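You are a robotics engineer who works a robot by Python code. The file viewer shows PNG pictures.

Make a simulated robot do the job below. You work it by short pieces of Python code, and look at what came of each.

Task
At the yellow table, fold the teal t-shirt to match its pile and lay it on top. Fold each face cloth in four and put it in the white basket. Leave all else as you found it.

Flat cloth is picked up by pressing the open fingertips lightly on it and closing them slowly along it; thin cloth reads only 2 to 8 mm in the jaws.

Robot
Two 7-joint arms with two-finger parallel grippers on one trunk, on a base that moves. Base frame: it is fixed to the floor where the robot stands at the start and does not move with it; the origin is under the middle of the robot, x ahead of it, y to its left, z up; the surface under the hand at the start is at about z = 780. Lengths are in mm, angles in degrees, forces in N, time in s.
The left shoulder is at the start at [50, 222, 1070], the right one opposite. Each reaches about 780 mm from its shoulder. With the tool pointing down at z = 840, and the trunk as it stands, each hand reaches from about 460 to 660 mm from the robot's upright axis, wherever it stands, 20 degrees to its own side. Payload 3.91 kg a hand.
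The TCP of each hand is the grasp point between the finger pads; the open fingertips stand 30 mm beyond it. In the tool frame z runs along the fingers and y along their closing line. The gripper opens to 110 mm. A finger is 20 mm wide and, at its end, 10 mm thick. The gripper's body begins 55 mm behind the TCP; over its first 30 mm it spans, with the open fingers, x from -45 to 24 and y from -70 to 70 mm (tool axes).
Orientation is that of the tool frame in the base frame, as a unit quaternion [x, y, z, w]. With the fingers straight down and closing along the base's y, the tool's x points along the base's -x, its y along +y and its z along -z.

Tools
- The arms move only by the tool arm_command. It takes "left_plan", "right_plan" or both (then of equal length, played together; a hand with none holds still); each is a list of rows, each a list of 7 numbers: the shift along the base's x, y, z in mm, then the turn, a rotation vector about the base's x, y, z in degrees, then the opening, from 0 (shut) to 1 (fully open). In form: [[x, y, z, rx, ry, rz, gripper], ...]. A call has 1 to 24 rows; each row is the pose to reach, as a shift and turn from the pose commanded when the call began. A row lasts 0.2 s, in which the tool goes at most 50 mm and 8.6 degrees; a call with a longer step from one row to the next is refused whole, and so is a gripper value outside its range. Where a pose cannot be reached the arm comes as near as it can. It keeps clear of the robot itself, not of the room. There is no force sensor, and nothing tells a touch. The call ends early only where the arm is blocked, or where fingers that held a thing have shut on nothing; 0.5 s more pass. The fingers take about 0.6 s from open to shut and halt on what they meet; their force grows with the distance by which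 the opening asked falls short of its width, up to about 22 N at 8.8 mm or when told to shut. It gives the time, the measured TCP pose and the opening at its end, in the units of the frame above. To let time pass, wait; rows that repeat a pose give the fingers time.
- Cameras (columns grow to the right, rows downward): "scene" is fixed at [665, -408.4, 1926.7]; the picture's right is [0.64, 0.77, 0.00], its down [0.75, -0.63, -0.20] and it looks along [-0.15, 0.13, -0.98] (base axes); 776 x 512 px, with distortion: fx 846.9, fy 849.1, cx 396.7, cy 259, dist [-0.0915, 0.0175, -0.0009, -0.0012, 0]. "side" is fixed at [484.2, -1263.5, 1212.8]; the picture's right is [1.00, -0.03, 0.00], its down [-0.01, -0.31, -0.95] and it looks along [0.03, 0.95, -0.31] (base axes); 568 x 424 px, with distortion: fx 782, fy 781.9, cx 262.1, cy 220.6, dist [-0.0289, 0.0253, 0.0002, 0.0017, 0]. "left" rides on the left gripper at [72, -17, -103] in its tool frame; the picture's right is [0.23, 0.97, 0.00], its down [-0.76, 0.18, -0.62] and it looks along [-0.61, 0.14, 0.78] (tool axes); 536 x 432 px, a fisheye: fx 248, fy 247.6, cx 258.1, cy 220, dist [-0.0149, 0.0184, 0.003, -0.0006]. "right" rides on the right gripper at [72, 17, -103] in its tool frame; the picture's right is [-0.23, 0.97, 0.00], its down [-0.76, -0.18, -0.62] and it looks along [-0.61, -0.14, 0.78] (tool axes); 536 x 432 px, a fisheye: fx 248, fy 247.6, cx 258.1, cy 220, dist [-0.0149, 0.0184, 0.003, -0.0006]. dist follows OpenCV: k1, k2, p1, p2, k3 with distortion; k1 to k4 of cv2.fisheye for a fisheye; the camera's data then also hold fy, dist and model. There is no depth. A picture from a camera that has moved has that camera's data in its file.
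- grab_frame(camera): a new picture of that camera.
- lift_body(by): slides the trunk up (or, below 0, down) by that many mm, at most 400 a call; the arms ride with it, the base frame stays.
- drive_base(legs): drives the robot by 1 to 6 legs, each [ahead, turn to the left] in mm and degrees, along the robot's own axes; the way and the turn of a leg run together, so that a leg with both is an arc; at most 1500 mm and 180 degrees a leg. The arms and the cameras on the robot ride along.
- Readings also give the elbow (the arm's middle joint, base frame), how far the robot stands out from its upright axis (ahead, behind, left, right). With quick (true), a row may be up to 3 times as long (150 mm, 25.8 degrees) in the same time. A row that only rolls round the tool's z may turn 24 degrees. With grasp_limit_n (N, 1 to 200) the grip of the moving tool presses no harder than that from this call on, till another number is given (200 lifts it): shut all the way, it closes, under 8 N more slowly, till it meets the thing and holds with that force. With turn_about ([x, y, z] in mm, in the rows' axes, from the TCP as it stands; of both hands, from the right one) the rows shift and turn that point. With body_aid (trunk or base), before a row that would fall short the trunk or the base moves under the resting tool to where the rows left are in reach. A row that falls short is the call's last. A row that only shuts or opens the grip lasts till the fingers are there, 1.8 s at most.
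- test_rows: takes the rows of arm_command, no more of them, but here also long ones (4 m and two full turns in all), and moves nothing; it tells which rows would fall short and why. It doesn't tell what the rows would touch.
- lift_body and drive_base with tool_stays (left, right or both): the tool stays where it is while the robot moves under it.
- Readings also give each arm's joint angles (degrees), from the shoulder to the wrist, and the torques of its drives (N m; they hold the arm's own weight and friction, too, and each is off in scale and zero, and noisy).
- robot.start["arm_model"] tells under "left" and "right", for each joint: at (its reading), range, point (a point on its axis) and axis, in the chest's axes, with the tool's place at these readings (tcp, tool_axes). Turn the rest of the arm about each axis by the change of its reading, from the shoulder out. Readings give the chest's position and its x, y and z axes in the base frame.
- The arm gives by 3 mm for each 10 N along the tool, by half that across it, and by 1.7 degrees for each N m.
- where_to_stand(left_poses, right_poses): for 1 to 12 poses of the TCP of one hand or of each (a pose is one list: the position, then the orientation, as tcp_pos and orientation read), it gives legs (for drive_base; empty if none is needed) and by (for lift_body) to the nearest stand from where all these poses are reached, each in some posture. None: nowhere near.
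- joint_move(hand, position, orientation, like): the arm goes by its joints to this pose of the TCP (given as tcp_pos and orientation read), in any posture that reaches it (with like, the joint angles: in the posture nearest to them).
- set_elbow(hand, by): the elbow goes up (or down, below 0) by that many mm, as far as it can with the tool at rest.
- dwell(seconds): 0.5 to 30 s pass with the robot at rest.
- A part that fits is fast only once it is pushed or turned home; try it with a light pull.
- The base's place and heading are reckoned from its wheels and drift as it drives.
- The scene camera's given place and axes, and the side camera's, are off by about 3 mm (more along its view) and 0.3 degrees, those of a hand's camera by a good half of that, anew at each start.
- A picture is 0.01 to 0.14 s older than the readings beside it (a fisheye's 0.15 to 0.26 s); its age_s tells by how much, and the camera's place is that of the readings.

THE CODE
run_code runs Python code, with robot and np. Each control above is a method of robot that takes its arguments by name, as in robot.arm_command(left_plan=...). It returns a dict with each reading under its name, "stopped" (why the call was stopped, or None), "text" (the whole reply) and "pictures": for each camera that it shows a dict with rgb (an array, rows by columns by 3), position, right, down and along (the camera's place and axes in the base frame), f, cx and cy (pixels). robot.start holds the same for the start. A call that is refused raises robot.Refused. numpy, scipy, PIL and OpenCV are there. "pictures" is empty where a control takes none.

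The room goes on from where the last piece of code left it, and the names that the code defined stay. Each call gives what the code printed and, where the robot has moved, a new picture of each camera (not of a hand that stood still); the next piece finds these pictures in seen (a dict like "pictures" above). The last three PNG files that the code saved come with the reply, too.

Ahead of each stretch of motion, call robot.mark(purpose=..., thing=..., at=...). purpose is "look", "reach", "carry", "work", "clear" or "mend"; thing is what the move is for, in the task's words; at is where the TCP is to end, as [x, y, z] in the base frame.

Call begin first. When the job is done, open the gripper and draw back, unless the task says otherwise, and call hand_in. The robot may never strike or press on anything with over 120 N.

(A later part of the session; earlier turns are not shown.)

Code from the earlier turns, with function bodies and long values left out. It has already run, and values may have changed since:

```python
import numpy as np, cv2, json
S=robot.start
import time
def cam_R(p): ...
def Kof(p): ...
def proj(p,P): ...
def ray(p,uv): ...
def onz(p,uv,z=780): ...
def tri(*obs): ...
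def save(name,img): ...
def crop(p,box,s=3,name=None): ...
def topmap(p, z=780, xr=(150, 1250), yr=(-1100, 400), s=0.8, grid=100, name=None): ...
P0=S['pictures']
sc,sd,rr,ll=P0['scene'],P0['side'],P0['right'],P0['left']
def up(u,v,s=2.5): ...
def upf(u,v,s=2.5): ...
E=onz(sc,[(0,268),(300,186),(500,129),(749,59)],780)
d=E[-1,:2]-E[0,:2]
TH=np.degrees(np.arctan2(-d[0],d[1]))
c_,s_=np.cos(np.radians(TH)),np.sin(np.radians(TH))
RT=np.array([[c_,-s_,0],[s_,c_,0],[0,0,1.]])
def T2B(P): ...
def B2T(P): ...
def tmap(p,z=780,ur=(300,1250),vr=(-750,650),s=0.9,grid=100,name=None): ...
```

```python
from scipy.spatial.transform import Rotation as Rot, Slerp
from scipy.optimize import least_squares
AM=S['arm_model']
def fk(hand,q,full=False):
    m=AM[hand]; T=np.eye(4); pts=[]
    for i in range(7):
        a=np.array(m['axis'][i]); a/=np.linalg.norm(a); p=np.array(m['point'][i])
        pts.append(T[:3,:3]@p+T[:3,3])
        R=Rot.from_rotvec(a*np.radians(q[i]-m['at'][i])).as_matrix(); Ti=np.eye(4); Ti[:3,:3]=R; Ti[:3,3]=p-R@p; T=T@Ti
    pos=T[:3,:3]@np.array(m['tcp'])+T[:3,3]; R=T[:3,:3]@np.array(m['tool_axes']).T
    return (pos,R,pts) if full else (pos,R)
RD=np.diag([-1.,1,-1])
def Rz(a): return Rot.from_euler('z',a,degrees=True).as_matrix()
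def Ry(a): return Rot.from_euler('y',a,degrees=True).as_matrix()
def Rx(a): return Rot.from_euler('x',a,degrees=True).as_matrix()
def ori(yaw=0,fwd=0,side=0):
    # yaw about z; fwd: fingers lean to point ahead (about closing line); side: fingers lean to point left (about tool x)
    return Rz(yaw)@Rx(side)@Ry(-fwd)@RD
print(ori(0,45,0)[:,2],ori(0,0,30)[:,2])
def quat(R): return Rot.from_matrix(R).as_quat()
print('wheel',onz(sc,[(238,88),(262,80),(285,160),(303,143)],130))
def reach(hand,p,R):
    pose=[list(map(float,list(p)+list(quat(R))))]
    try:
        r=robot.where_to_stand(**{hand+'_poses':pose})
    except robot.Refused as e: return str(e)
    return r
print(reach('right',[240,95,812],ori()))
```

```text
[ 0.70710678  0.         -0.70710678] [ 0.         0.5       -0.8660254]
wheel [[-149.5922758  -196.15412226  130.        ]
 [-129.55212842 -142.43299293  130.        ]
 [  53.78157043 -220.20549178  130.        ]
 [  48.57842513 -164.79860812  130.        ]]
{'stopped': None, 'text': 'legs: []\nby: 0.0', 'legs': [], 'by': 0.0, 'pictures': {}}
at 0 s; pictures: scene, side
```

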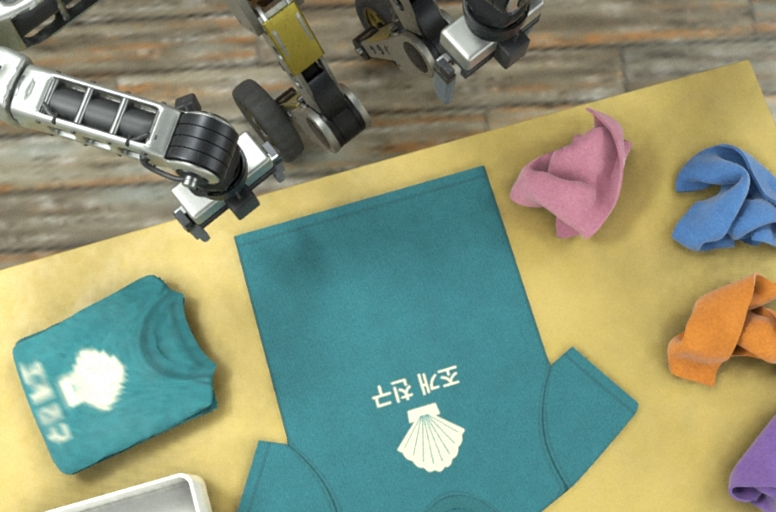

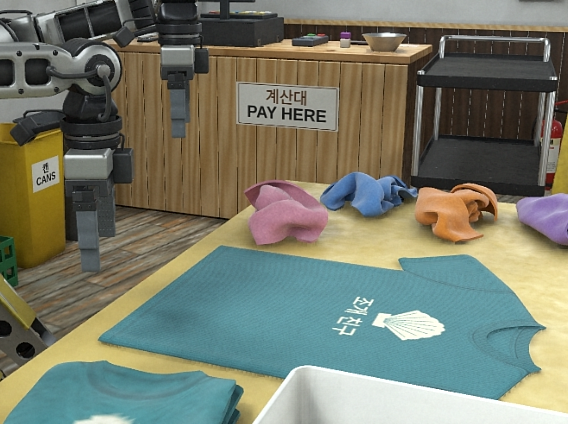

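```python
t0=time.time()
def rch(hand,p,R):
    r=reach(hand,p,R)
    return r if isinstance(r,str) else (r['legs'],r['by'])
for x in (200,230,260):
    for y in (95,-60):
        print('right near',x,y,rch('right',[x,y,812],ori()),rch('right',[x,y,1000],ori()),rch('right',[x,y,812],ori(0,0,-30)))
for x in (680,710,740):
    print('left far',x,[rch('left',[x,95,805],ori(0,f,0)) for f in (30,45)],rch('left',[x,-60,1000],ori(0,60,0)),rch('left',[x,-60,1000],ori(0,60,-30)),rch('left',[x,95,805],ori(0,45,-30)))
print(time.time()-t0)
```

```text
right near 200 95 ([], 0.0) ([], -100.0) ([[0.0, 15.0]], 0.0)
right near 200 -60 ([], 0.0) ([], 100.0) ([], -100.0)
right near 230 95 ([], 0.0) ([], 0.0) ([], 0.0)
right near 230 -60 ([], 0.0) ([], 0.0) ([], 0.0)
right near 260 95 ([], 0.0) ([], 0.0) ([], 0.0)
right near 260 -60 ([], 0.0) ([], 0.0) ([], 0.0)
left far 680 [([[0.0, -45.0], [106.1, 0.0], [0.0, 45.0]], 0.0), ([[75.0, 0.0]], 0.0)] ([[0.0, -45.0], [106.1, 0.0], [0.0, 45.0]], 0.0) ([[75.0, 0.0]], 0.0) ([[75.0, 0.0]], 0.0)
left far 710 [([[150.0, 0.0]], 0.0), ([[75.0, 0.0]], -100.0)] ([[0.0, -45.0], [106.1, 0.0], [0.0, 45.0]], 0.0) ([[0.0, -45.0], [106.1, 0.0], [0.0, 45.0]], 0.0) ([[75.0, 0.0]], -100.0)
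left far 740 [([[0.0, -26.6], [167.7, 0.0], [0.0, 26.6]], 0.0), ([[150.0, 0.0]], 0.0)] ([[150.0, 0.0]], 0.0) ([[150.0, 0.0]], 0.0) ([[150.0, 0.0]], 0.0)
3.0625288486480713
at 0 s; pictures: scene, side
```

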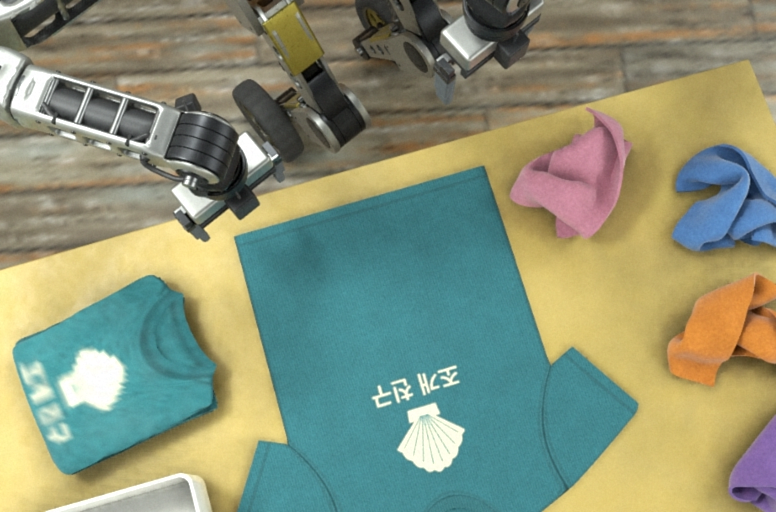

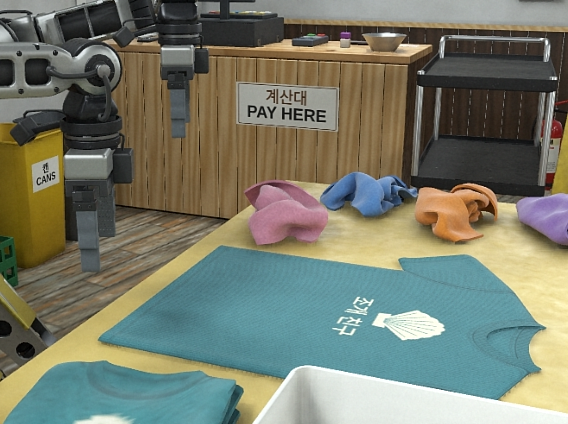

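```python
def Rq(q): return Rot.from_quat(q).as_matrix()
def rowto(p0,R0,p,R,g): return list(map(float,np.r_[np.array(p)-p0,Rot.from_matrix(R@R0.T).as_rotvec(degrees=True),g]))
pl0=np.array(S['left_tcp_pos']); Rl0=Rq(S['left_orientation'])
for x in (680,700,720,740):
  for (y,z,R) in ((95,805,ori(0,45,0)),(-60,1000,ori(0,60,0)),(95,805,ori(0,45,-30))):
    r=robot.test_rows(left_plan=[rowto(pl0,Rl0,[x,y,z],R,0.5)])
    print(x,y,z,r['text'].replace('\n',' | ')[:400])
```

```text
680 95 805 every row is in reach
680 -60 1000 every row is in reach
680 95 805 every row is in reach
700 95 805 every row is in reach
700 -60 1000 every row is in reach
700 95 805 every row is in reach
720 95 805 every row is in reach
720 -60 1000 every row is in reach
720 95 805 every row is in reach
740 95 805 every row is in reach
740 -60 1000 left hand would fall short: row 1 (row 1: joint 2 at its end (1 is at the shoulder); short by 16.0 mm and 3.0 degrees; no clear posture reaches the last pose from here; it does with the base 100.0 mm ahead and 0.0 to the left; with body_aid the robot looks for a place from which the rows are in reach)
740 95 805 every row is in reach
at 0 s; pictures: scene, side
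```

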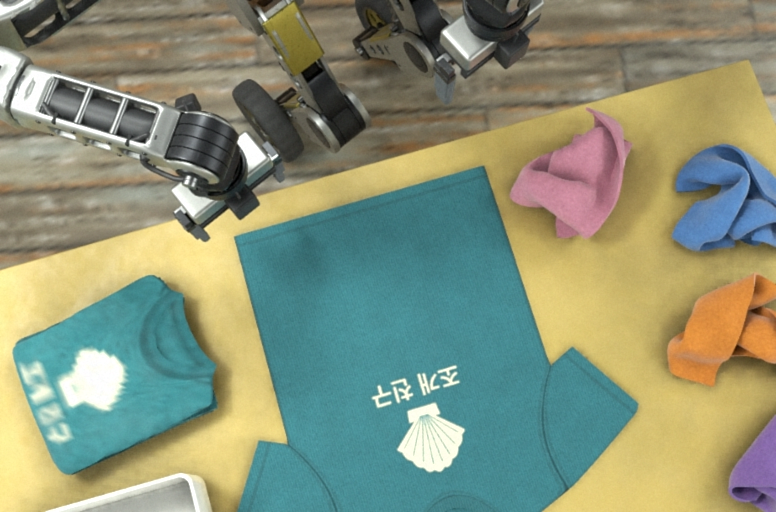

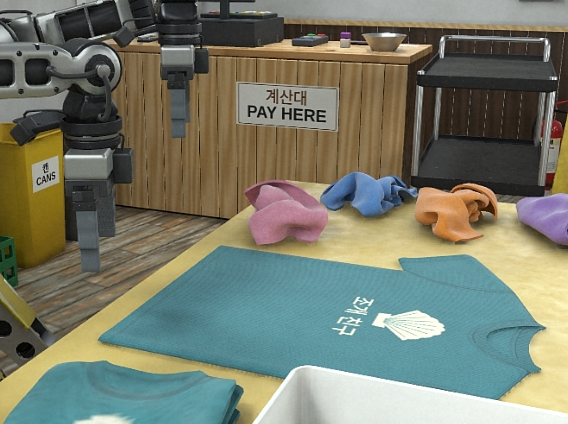

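```python
LAST={}
CMD={}
def sync(r,hands=('left','right')):
    for h in hands:
        if h+'_tcp_pos' in r: CMD[h]=[np.array(r[h+'_tcp_pos'],float),Rq(r[h+'_orientation']),CMD.get(h,[0,0,1.0])[2]]
def show(r):
    LAST.update({k:v for k,v in r.items() if k!='pictures'})
    out=[f"t={r.get('clock')} stopped={r['stopped']}"]
    for h in ('left','right'):
        if h+'_tcp_pos' in r:
            R=RT.T@Rq(r[h+'_orientation'])
            e=(np.array(r[h+'_tcp_pos'])-CMD[h][0]) if h in CMD else np.zeros(3)
            out.append(f"{h}: T{B2T(r[h+'_tcp_pos']).round(1)} err{B2T(e).round(1)} z{R[:,2].round(2)} y{R[:,1].round(2)} gap {r[h+'_finger_gap']} q{r[h+'_joint angles']} elb{B2T(r[h+'_elbow']).round(0)} tq{r[h+'_joint torques']}")
    if 'robot x, y, heading' in r:
        b=r['robot x, y, heading']; out.append(f"base T{B2T([b[0],b[1],0])[:2].round(1)} hd {b[2]-TH:.1f} chest z {r['chest position'][2]}")
    print('\n'.join(out))
sync(S)
robot.mark(purpose='reach',thing='teal t-shirt',at=T2B([620,-50,998]).round().tolist())
r=robot.drive_base(legs=[[0,-25.5],[222,0],[0,1.7]])
sync(r); show(r); print(r['text'])
```

```text
t=3.5 stopped=None
left: T[617.8 -46.5 997.5] err[0. 0. 0.] z[ 0.  0. -1.] y[-0.01  1.    0.  ] gap 109.9 q[103.6, 5.5, -84.0, 85.4, -77.0, 98.2, -98.5] elb[ 553.  232. 1142.] tq[14.19, 0.12, 6.4, -0.82, 0.01, 0.3, -0.16]
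right: T[ 542.7 -375.2  913.4] err[0. 0. 0.] z[ 0.  0. -1.] y[-0.01  1.    0.  ] gap 109.9 q[0.0, 98.2, 2.4, 123.3, 98.2, -87.5, 33.3] elb[ 293. -520. 1113.] tq[5.16, 9.28, 5.33, -1.09, 0.1, 0.04, -0.06]
base T[217.5  -5.6] hd 0.8 chest z 1069.9
clock: 3.5
left_tcp_pos: [547.1, -290.8, 997.5]
left_orientation: [0.199, 0.98, 0.0, 0.001]
left_finger_gap: 109.9
left_joint angles: [103.6, 5.5, -84.0, 85.4, -77.0, 98.2, -98.5]
left_joint torques: [14.19, 0.12, 6.4, -0.82, 0.01, 0.3, -0.16]
left_elbow: [599.0, -10.0, 1142.0]
right_tcp_pos: [346.2, -561.6, 913.4]
right_orientation: [0.198, 0.98, 0.0, 0.0]
right_finger_gap: 109.9
right_joint angles: [0.0, 98.2, 2.4, 123.3, 98.2, -87.5, 33.3]
right_joint torques: [5.16, 9.28, 5.33, -1.09, 0.1, 0.04, -0.06]
right_elbow: [59.0, -594.0, 1113.0]
trunk travel left (down, up): [-312.0, 171.0]
robot x, y, heading: [196.9, -92.5, -22.9]
stands out: [450.0, 290.0, 290.0, 580.0]
chest position: [196.4, -91.3, 1069.9]
chest axes: [[0.921, -0.3895, -0.0002], [0.3895, 0.921, -0.0001], [0.0002, 0.0, 1.0]]
at 4 s; pictures: scene, right, left, side
```

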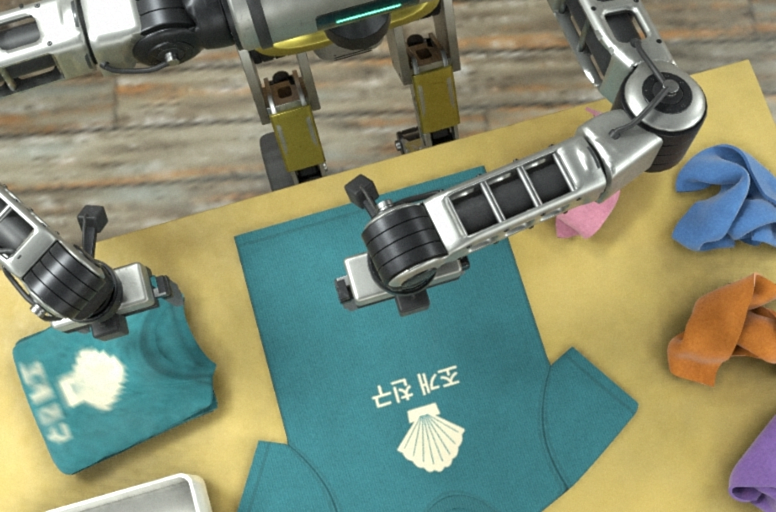

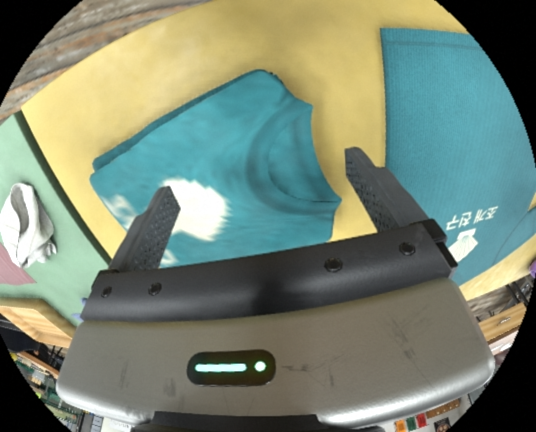

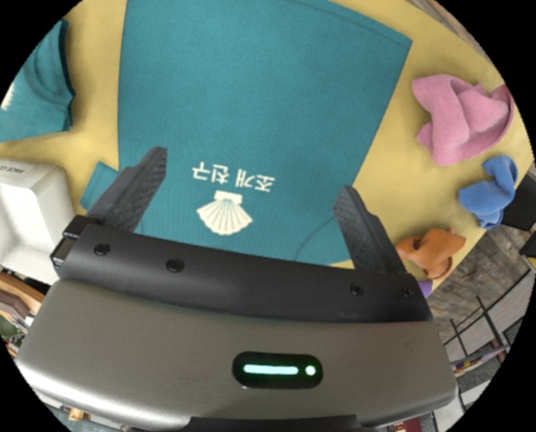

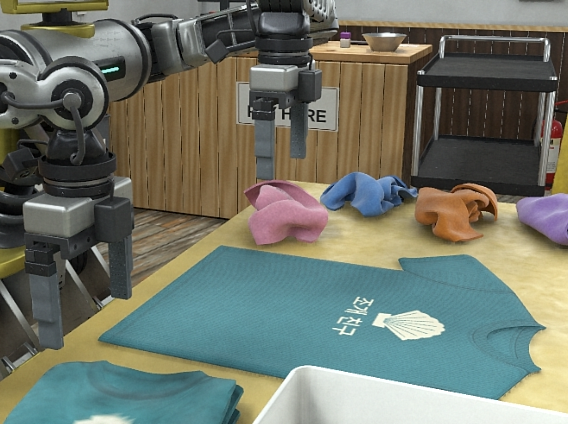

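```python
P1=dict(seen)
a=tmap(P1['left'],786,ur=(400,1000),vr=(-450,350),s=1.4,grid=50,name='a.png')
b=tmap(P0['scene'],786,ur=(400,1000),vr=(-450,350),s=1.4,grid=50,name='b.png')
c=tmap(P1['right'],818,ur=(400,820),vr=(-680,-230),s=2.2,grid=50,name='c.png')
print(B2T(onz(P1['left'],[(412,42)],786)),B2T(onz(P1['right'],[(381,28)],786)))
print(B2T(onz(P0['scene'],[(484,166),(234.5,237)],786)))
print(B2T(onz(P0['right'],[upf(160,585),upf(780,745)],786)),B2T(onz(P0['left'],[upf(775,708)],786)))
```

```text
[[456.73358026 117.94313933 786.        ]] [[ 455.97770272 -243.05124777  786.        ]]
[[ 456.734737    113.64614607  786.        ]
 [ 457.63632225 -248.8607438   786.        ]]
[[ 451.66981667  105.6340601   786.        ]
 [ 452.17713479 -246.63123266  786.        ]] [[454.91142841 114.16196953 786.        ]]
at 4 s; pictures: a.png, b.png, c.png
```

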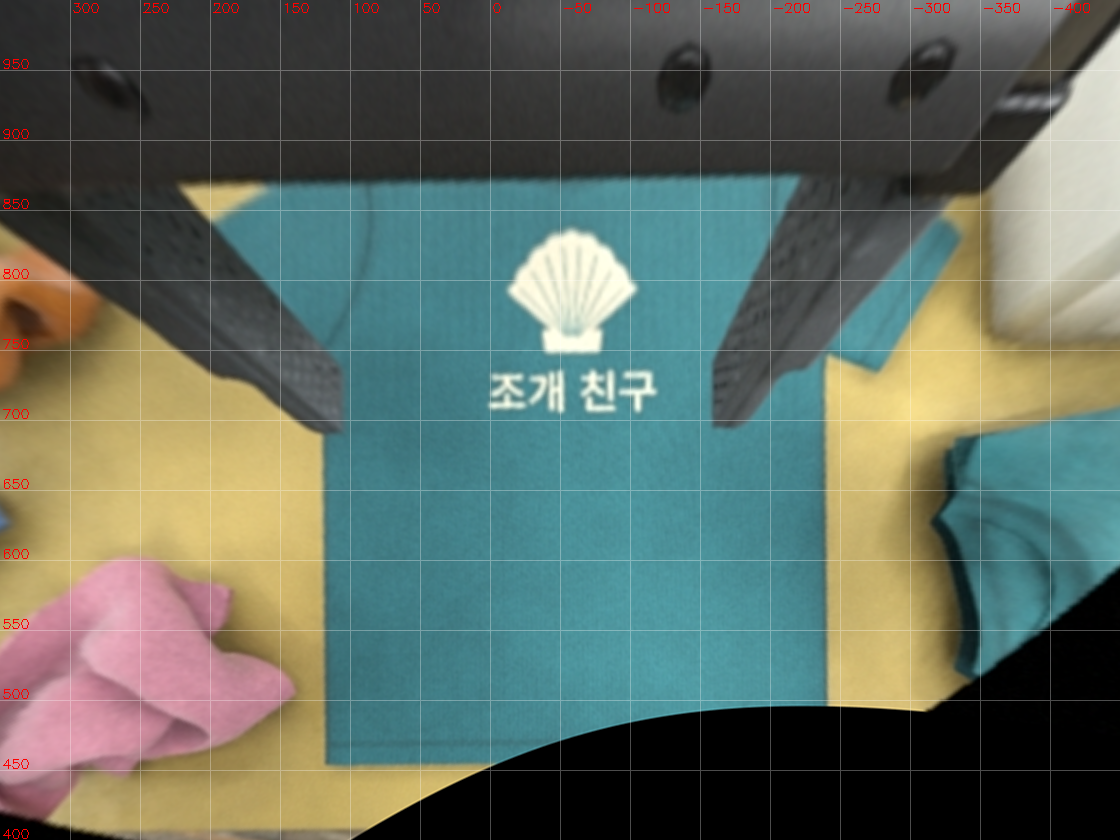

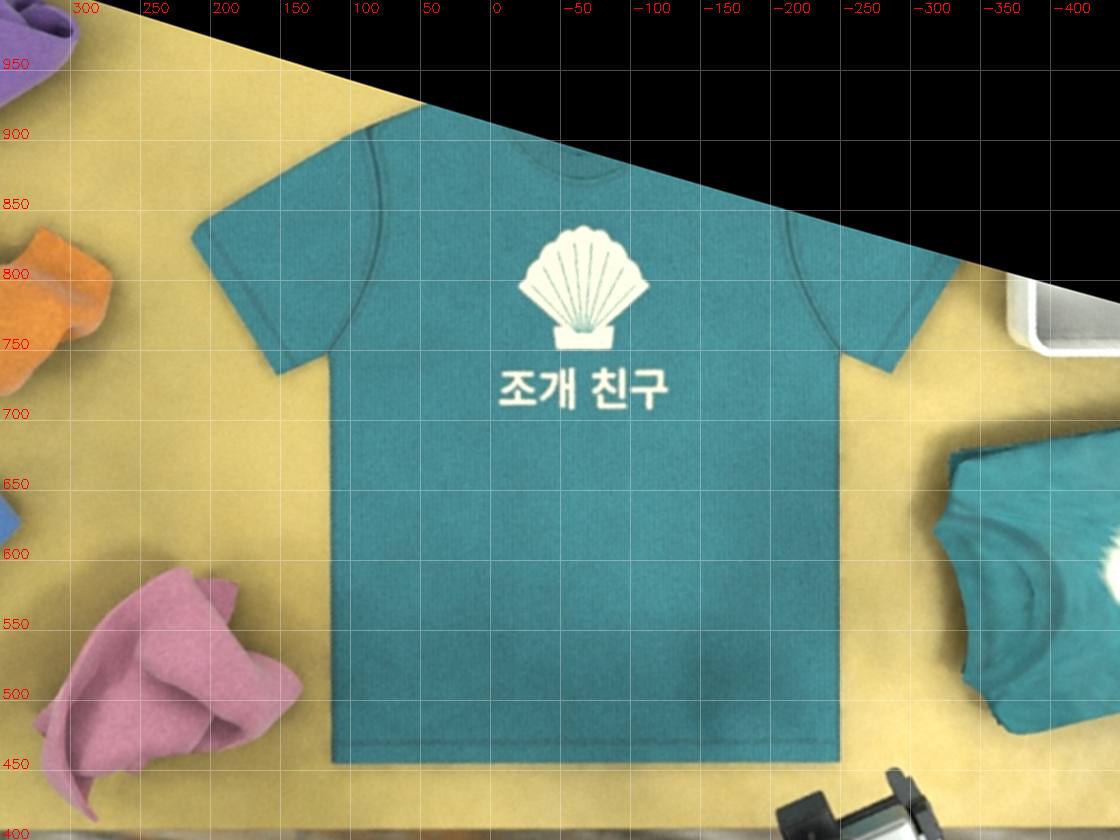

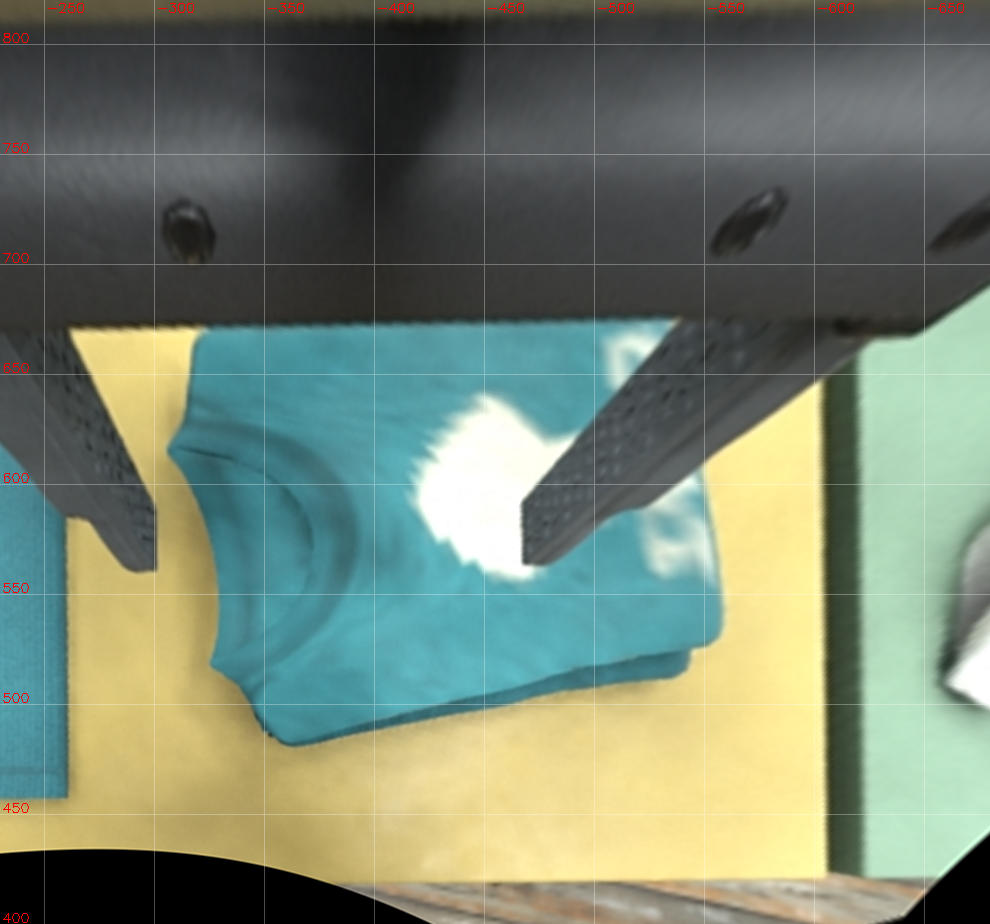

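```python
from scipy.interpolate import PchipInterpolator
def cur(h): return B2T(CMD[h][0]), RT.T@CMD[h][1], CMD[h][2]
def tipz(R):
    # how far the lowest corner of the shut fingertips is under the TCP
    return max(-(R@np.array([x,y,30.]))[2] for x in(-10,10) for y in(-10,10))
def build(L=None,R=None,v=40,w=7,n=None,ease=True,hold=0):
    """L,R: lists of (pos_T, R_T, gap_mm or None), equal length; returns dict of sampled poses"""
    W={h:k for h,k in(('left',L),('right',R)) if k is not None}
    K={}
    for h,ks in W.items():
        p,Rm,g=cur(h); seq=[(p,Rm,g)]
        for k in ks:
            p=np.array(k[0],float) if k[0] is not None else p
            Rm=k[1] if len(k)>1 and k[1] is not None else Rm
            g=k[2]/110. if len(k)>2 and k[2] is not None else g
            seq.append((p,Rm,g))
        K[h]=seq
    m=len(next(iter(K.values()))); cost=[0]
    for i in range(1,m):
        c=0.3
        for h,seq in K.items():
            c=max(c,np.linalg.norm(seq[i][0]-seq[i-1][0])/v,np.degrees(Rot.from_matrix(seq[i][1]@seq[i-1][1].T).magnitude())/w)
        cost.append(cost[-1]+c)
    cost=np.array(cost); N=n or max(1,int(np.ceil(cost[-1]+(1.5 if ease and cost[-1]>1.5 else 0))))
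    while True:
        sp=np.ones(N)
        if ease and N>=4: sp[0]=0.5; sp[-1]=0.4; sp[-2]=0.8
        s=np.cumsum(sp)/sp.sum()*cost[-1]; out={}; ok=True
        for h,seq in K.items():
            P=PchipInterpolator(cost,np.array([k[0] for k in seq]))(s)
            Q=np.array([quat(k[1]) for k in seq])
            for i in range(1,len(Q)):
                if Q[i]@Q[i-1]<0: Q[i]=-Q[i]
            Qs=PchipInterpolator(cost,Q)(s); Rs=[Rq(q/np.linalg.norm(q)) for q in Qs]
            G=np.interp(s,cost,[k[2] for k in seq])
            out[h]=list(zip(P,Rs,G))+[(P[-1],Rs[-1],G[-1])]*hold
            pp,Rp=seq[0][0],seq[0][1]
            for p,Rm,g in out[h]:
                if np.linalg.norm(p-pp)>49 or np.degrees(Rot.from_matrix(Rm@Rp.T).magnitude())>8.4: ok=False
                pp,Rp=p,Rm
        if ok: return out
        N+=1
def torows(out,a=0,b=None):
    return {h+'_plan':[rowto(CMD[h][0],CMD[h][1],T2B(p),RT@Rm,float(np.clip(g,0,1))) for p,Rm,g in seq[a:b]] for h,seq in out.items()}
def test(out):
    N=len(next(iter(out.values())))
    idx=np.unique(np.linspace(0,N-1,min(N,24)).round().astype(int))
    t=robot.test_rows(**torows({h:[s[i] for i in idx] for h,s in out.items()}))['text']; print(N,'rows:',t); return t.startswith('every row')
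def play(out,quiet=False,**kw):
    N=len(next(iter(out.values()))); nc=int(np.ceil(N/24)); ed=np.linspace(0,N,nc+1).round().astype(int)
    for a,b in zip(ed[:-1],ed[1:]):
        r=robot.arm_command(**torows(out,a,b),**kw)
        for h,seq in out.items():
            p,Rm,g=seq[b-1]; CMD[h]=[T2B(p),RT@Rm,float(g)]
        if r['stopped'] or 'short' in r['text']:
            print('!!',r['text'][:600]); show(r); sync(r,list(out)); return r
    if not quiet: show(r)
    else: LAST.update({k:v for k,v in r.items() if k!='pictures'})
    return r
def go(L=None,R=None,check=True,quiet=False,kw={},**k):
    out=build(L,R,**k)
    if check and not test(out): raise RuntimeError('not in reach')
    return play(out,quiet,**kw)
def mark(p,thing,at): robot.mark(purpose=p,thing=thing,at=[float(x) for x in T2B(at).round()])
Rf=ori(0,35,0); print(tipz(Rf))
Lw=[([800,20,930],ori(0,25,0),70),([885,41,850],Rf,52),([896,41,823],Rf,52)]
Rw=[([500,-130,900],ori(),70),([470,30,860],ori(),52),([469,37,823],ori(),52)]
o=build(Lw,Rw); test(o)
# look-ahead: lift, turn, lay
def chain(*ws): return sum(ws,[])
L2=[([896,41,811],Rf,0),([880,-40,960],Rf,0),([820,60,1120],ori(30,35,0),0),([640,165,1215],ori(90,25,-45),0)]
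R2=[([469,37,811],ori(),0),([450,-45,960],ori(),0),([480,-180,1120],ori(30,0,0),0),([640,-275,1215],ori(90,0,-45),0)]
test(build(Lw+L2,Rw+R2))
print(ori(90,25,-45).round(2))
```

```text
30.310325692180218
13 rows: right hand would fall short: row 8, 9, 10, 11, 12, 13 (row 8: joint 1, 2 at its end (1 is at the shoulder); short by 10.0 mm and 0.0 degrees; another posture of the arm reaches the last pose; with body_aid the robot looks for a place from which the rows are in reach)
36 rows: right hand would fall short: row 6, 7, 8, 9, 10, 11, 12, 13 (row 6: joint 1, 2 at its end (1 is at the shoulder); short by 34.0 mm and 0.0 degrees; another posture of the arm reaches the last pose; with body_aid the robot looks for a place from which the rows are in reach)
[[ 0.3  -0.71  0.64]
 [-0.91  0.    0.42]
 [-0.3  -0.71 -0.64]]
at 4 s; pictures: scene, side
```

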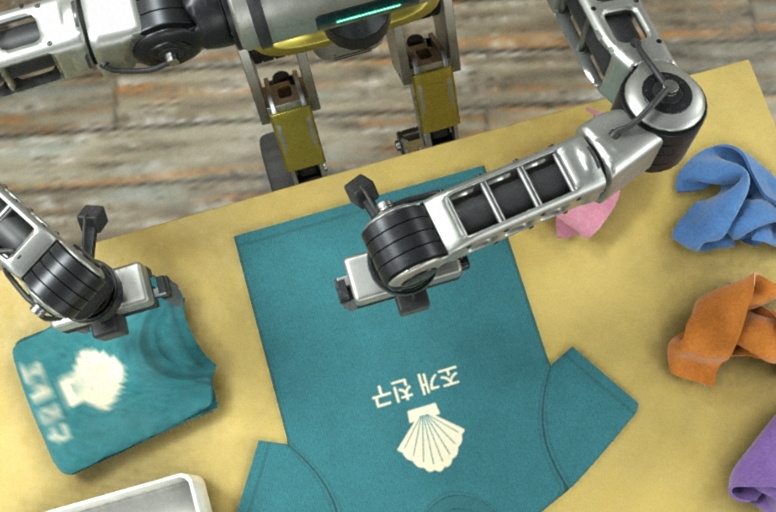

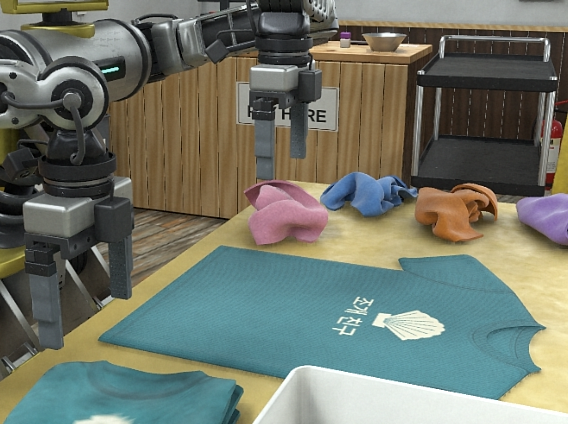

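```python
def chest():
    return np.array(LAST['chest position']),np.array(LAST['chest axes']).T
def toC(pT,RTm,ch=None):
    c,A=ch or chest(); return A.T@(T2B(pT)-c), A.T@RT@RTm
def ik(hand,pT,RTm,q0,ez=None,ch=None):
    p,Rm=toC(pT,RTm,ch); rg=np.array(AM[hand]['range'])
    def f(q):
        P,R_,pts=fk(hand,q,True)
        e=[*(P-p),*(Rot.from_matrix(R_@Rm.T).as_rotvec()*200),*((q-q0)*0.002)]
        if ez is not None: e.append((pts[3][2]-ez)*0.05)
        return np.array(e)
    s=least_squares(f,np.clip(q0,rg[:,0]+1.1,rg[:,1]-1.1),bounds=(rg[:,0]+1,rg[:,1]-1))
    P,R_,pts=fk(hand,s.x,True); c,A=ch or chest()
    return s.x,np.linalg.norm(f(s.x)[:6]),B2T(A@pts[3]+c)
def allik(hand,pT,RTm,ez,n=30,ch=None):
    rg=np.array(AM[hand]['range']); rs=np.random.RandomState(0); sol=[]
    for i in range(n):
        q,e,el=ik(hand,pT,RTm,rs.uniform(rg[:,0],rg[:,1]),ez,ch)
        if e<1.5 and all(np.abs(q-s[0]).max()>15 for s in sol): sol.append((q,el))
    return sol
for ez in (-80,0,60):
    for q,el in allik('right',[480,0,900],ori(),ez): print(ez,q.round(),el.round())
print()
for q,el in allik('left',[896,41,811],Rf,30): print(q.round(),el.round())
```

```text
-80 [ 73.  11. -72. 124. -96. 111. -70.] [ 555. -260.  990.]
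-80 [  73.   11.  -72.  124.   84. -111.  110.] [ 555. -260.  990.]
0 [ 90.  14. -85. 124. -88.  94. -69.] [ 564. -275. 1070.]
0 [ 90.  14. -85. 124.  92. -94. 111.] [ 564. -276. 1070.]
60 [102.  14. -95. 124. -82.  81. -70.] [ 558. -275. 1130.]
60 [102.  14. -95. 124.  98. -81. 110.] [ 558. -275. 1130.]

[  97.   -8. -146.   41.  -69.   36. -127.] [ 557.  168. 1087.]
[  97.   -8. -146.   41.  111.  -36.   53.] [ 557.  168. 1087.]
[  58.  -22.    4.   41.  156.   65. -166.] [509. 111. 939.]
at 4 s; pictures: none, as the robot has not moved
```

```python
mark('reach','teal t-shirt',[896,41,811])
r=go(L=[([790,10,950],ori(0,22,0),75),([880,41,850],Rf,52)])
q,e,el=ik('right',[472,25,885],ori(),np.array([95,14,-90,124,95,-88,108.]),20); print(q,e,el)
mark('reach','teal t-shirt',[469,37,811])
r=robot.joint_move(hand='right',position=T2B([472,25,885]).tolist(),orientation=quat(RT@ori()).tolist(),like=q.tolist())
sync(r,['right']); show(r)
```

```text
10 rows: every row is in reach
t=6.2 stopped=None
left: T[879.8  41.  850.2] err[-0.2 -0.   0.2] z[ 0.57  0.   -0.82] y[0. 1. 0.] gap 51.0 q[87.5, 5.9, -100.2, 53.4, -115.2, 58.2, -122.5] elb[ 561.  233. 1053.] tq[18.25, -0.29, 5.34, -0.59, -0.46, -0.02, -0.12]
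right: T[ 542.8 -375.3  913.5] err[ 0.1 -0.2  0.1] z[ 0.  0. -1.] y[-0.01  1.    0.  ] gap 109.9 q[0.0, 98.2, 2.4, 123.3, 98.2, -87.5, 33.3] elb[ 294. -520. 1113.] tq[5.23, 9.17, 5.12, -0.88, 0.05, 0.07, -0.08]
base T[217.7  -5.6] hd 0.8 chest z 1069.9
[ 93.96611042   8.68358079 -91.90729021 121.12492685  92.68583952
 -86.85539888 113.08208412] 1.2613358102606666e-05 [ 566.41208403 -247.40280028 1089.87519781]
t=9.7 stopped=None
left: T[879.6  40.9 850.5] err[-0.4 -0.1  0.5] z[ 0.57  0.   -0.82] y[-0.  1.  0.] gap 51.0 q[87.8, 6.0, -100.0, 53.6, -115.0, 58.5, -122.6] elb[ 561.  234. 1052.] tq[17.61, -0.2, 5.29, -0.45, -0.45, 0.0, -0.13]
right: T[471.9  24.7 885.4] err[0. 0. 0.] z[ 0.  0. -1.] y[0. 1. 0.] gap 109.9 q[93.6, 8.8, -90.9, 121.3, 92.7, -87.9, 113.3] elb[ 567. -248. 1085.] tq[9.81, 0.85, 5.49, -0.37, -0.04, 0.05, -0.12]
base T[217.7  -5.6] hd 0.8 chest z 1066.9
at 10 s; pictures: scene, right, left, side
```

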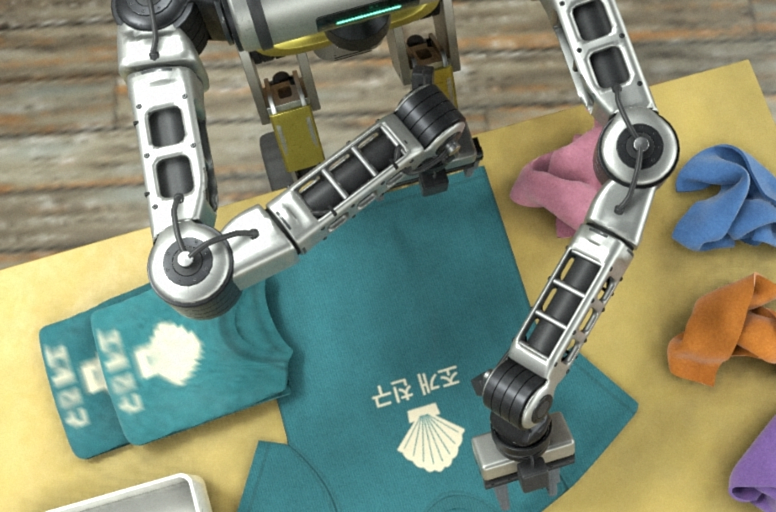

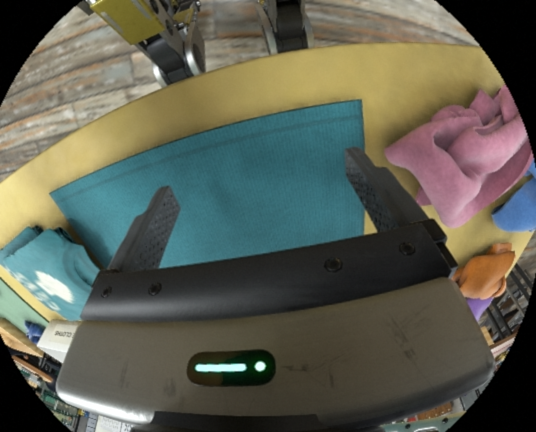

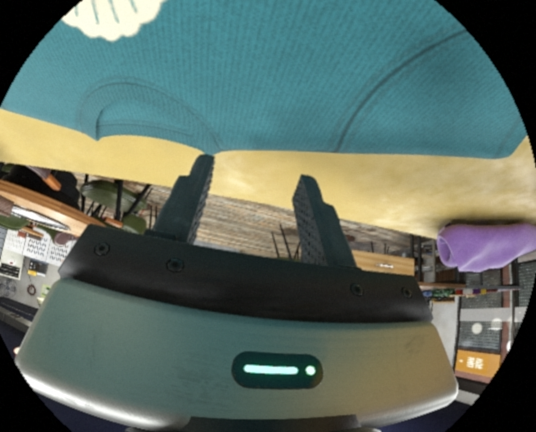

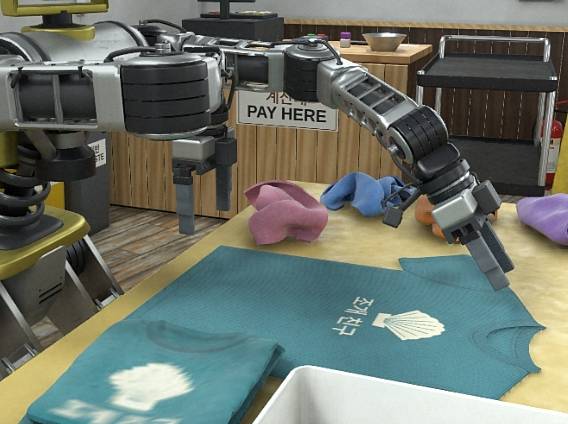

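```python
P2=dict(seen)
a=tmap(P0['scene'],818,ur=(420,780),vr=(-640,-170),s=1.5,grid=50)
b=tmap(P2['scene'],818,ur=(420,780),vr=(-640,-170),s=1.5,grid=50)
save('a.png',np.vstack([a,b]))
save('b.png',np.vstack([crop(P0['side'],(0,290,320,424),4),crop(P2['side'],(0,290,320,424),4)]))
save('c.png',crop(P2['right'],(0,170,150,350),6)[::-1,::-1].copy())
```

```text
at 10 s; pictures: a.png, b.png, c.png
```

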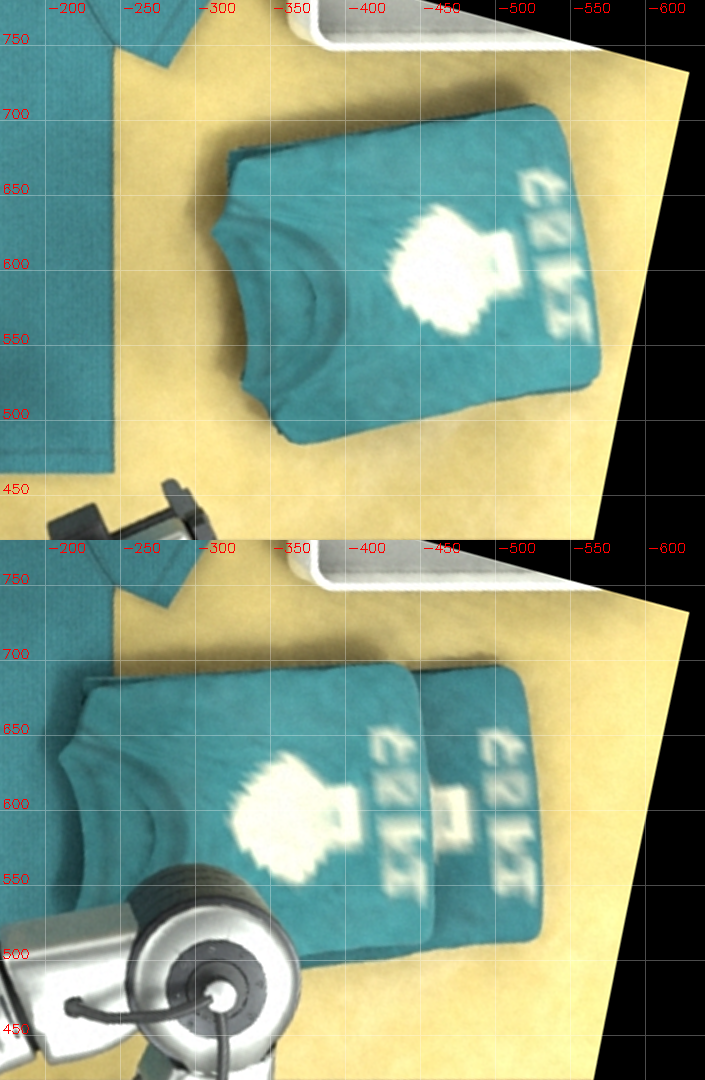

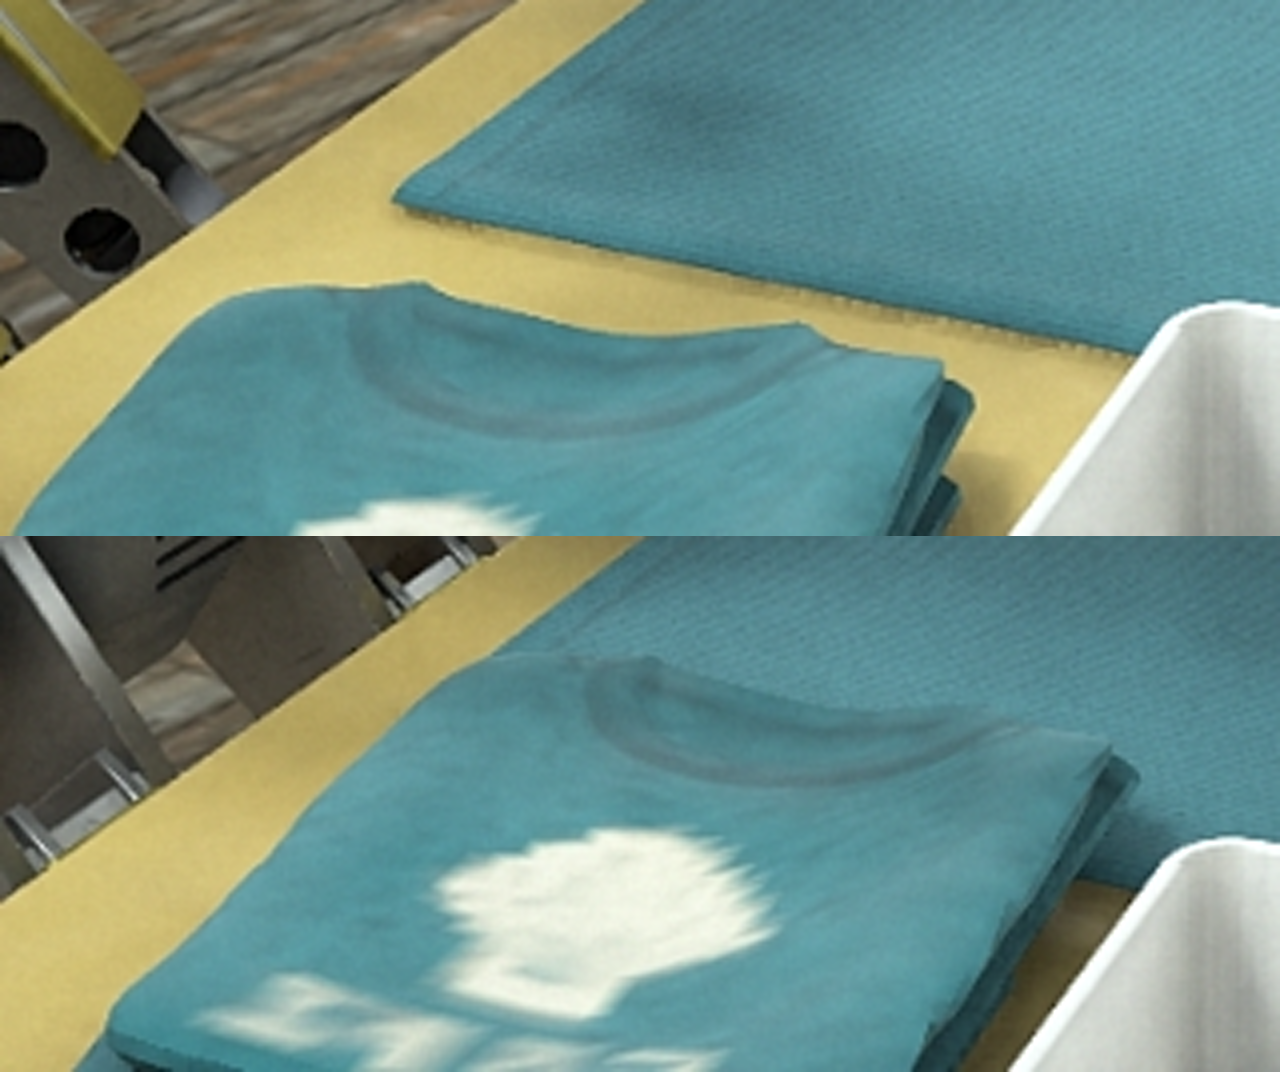

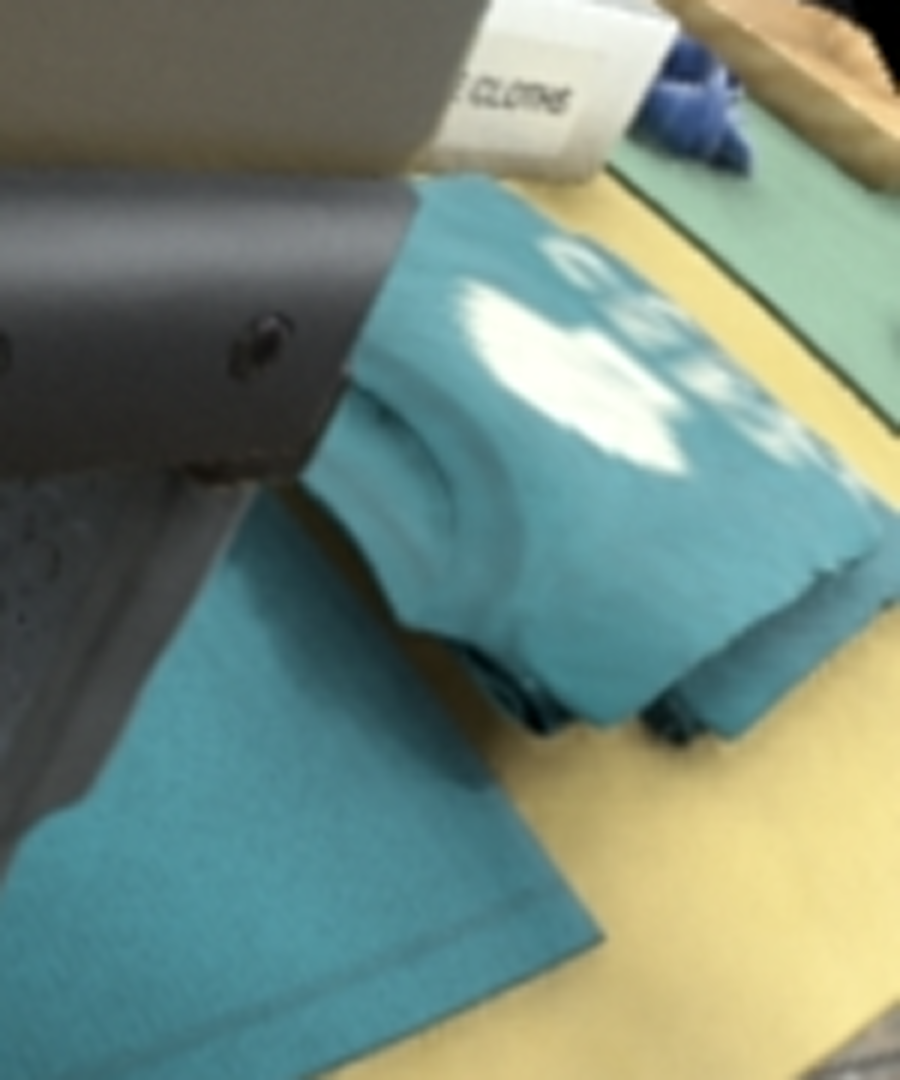

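```python
mark('mend','pile of teal t-shirts',[580,-255,826])
r=go(R=[([550,-110,880],ori(60),75),([584,-175,835],ori(94),70),([584,-188,826],ori(94),70)])
r=go(R=[([580,-255,826],ori(97),70)],v=14)
a=tmap(seen['scene'],818,ur=(420,780),vr=(-640,-170),s=1.5,grid=50,name='a.png')
```

```text
17 rows: every row is in reach
t=13.4 stopped=None
left: T[879.8  41.  850.3] err[-0.2 -0.   0.3] z[ 0.57  0.   -0.82] y[-0.  1.  0.] gap 51.0 q[86.9, 5.7, -100.4, 53.0, -115.6, 57.6, -122.3] elb[ 561.  232. 1056.] tq[17.43, -1.11, 5.46, -0.61, -0.4, 0.1, -0.15]
right: T[ 583.7 -188.   825.7] err[-0.3  0.  -0.3] z[ 0. -0. -1.] y[-1.   -0.08 -0.  ] gap 69.9 q[84.0, 52.9, -95.7, 121.4, 81.3, -83.0, -24.3] elb[ 467. -449. 1054.] tq[10.17, 0.4, 5.11, 1.04, -0.01, 0.06, 0.0]
base T[217.7  -5.6] hd 0.8 chest z 1076.0
7 rows: every row is in reach
t=15.1 stopped=None
left: T[879.7  40.9 850.4] err[-0.3 -0.1  0.4] z[ 0.57  0.   -0.82] y[-0.  1.  0.] gap 51.0 q[86.9, 5.7, -100.4, 53.0, -115.6, 57.6, -122.3] elb[ 561.  232. 1056.] tq[17.66, -0.87, 5.42, -0.25, -0.39, 0.02, -0.18]
right: T[ 579.6 -254.8  825.9] err[-0.4  0.2 -0.1] z[ 0. -0. -1.] y[-0.99 -0.13 -0.  ] gap 69.9 q[83.6, 65.5, -95.3, 122.5, 81.6, -82.1, -38.9] elb[ 413. -487. 1058.] tq[8.29, 0.65, 5.21, 0.91, 0.03, 0.04, -0.12]
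base T[217.7  -5.6] hd 0.8 chest z 1076.0
at 15 s; pictures: scene, right, side, a.png
```

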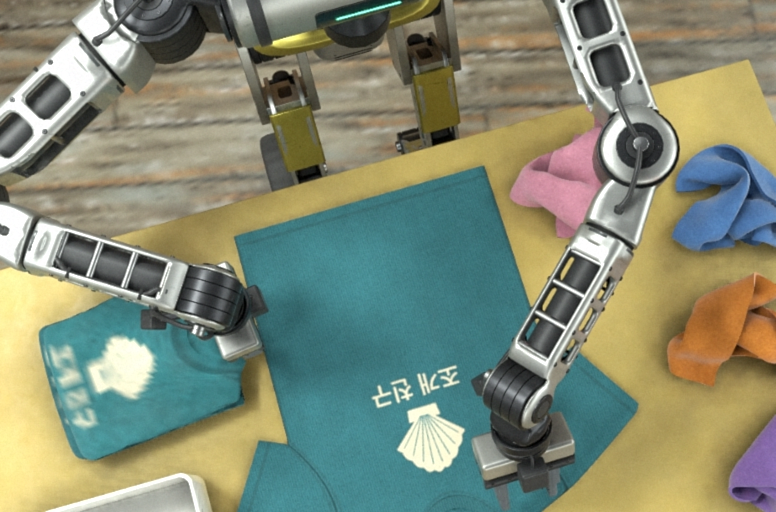

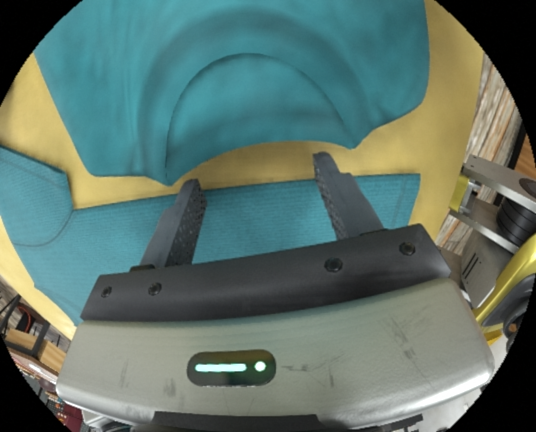

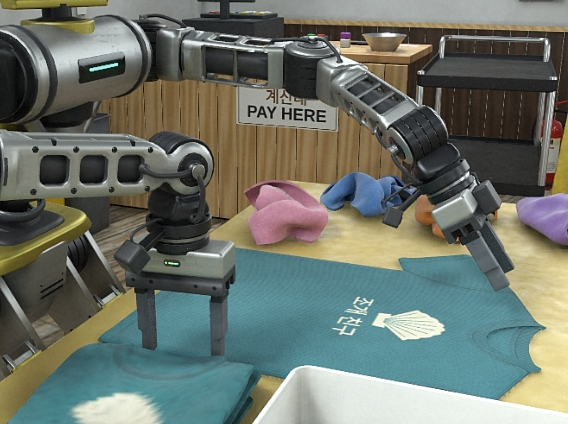

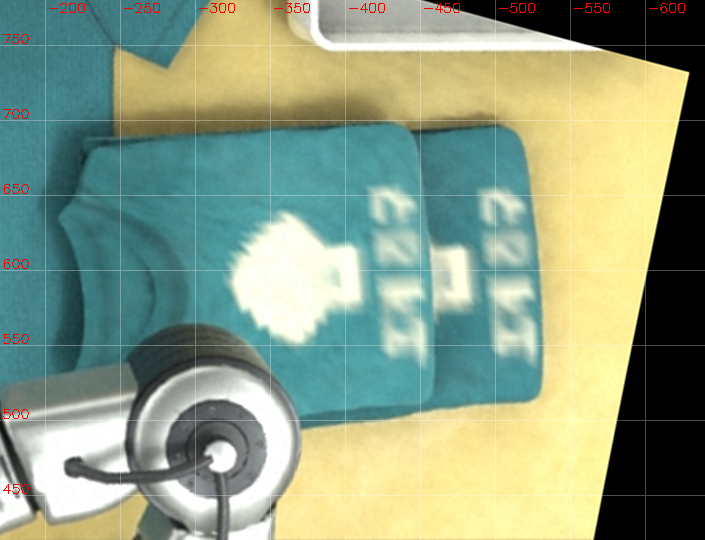

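```python
a=tmap(P0['scene'],818,ur=(420,780),vr=(-640,-170),s=1.5,grid=50)
b=tmap(seen['scene'],818,ur=(420,780),vr=(-640,-170),s=1.5,grid=50)
save('a.png',np.vstack([a,b]))
tmap(seen['right'],820,ur=(450,720),vr=(-420,-200),s=3,grid=50,name='b.png');
```

```text
at 15 s; pictures: a.png, b.png
```

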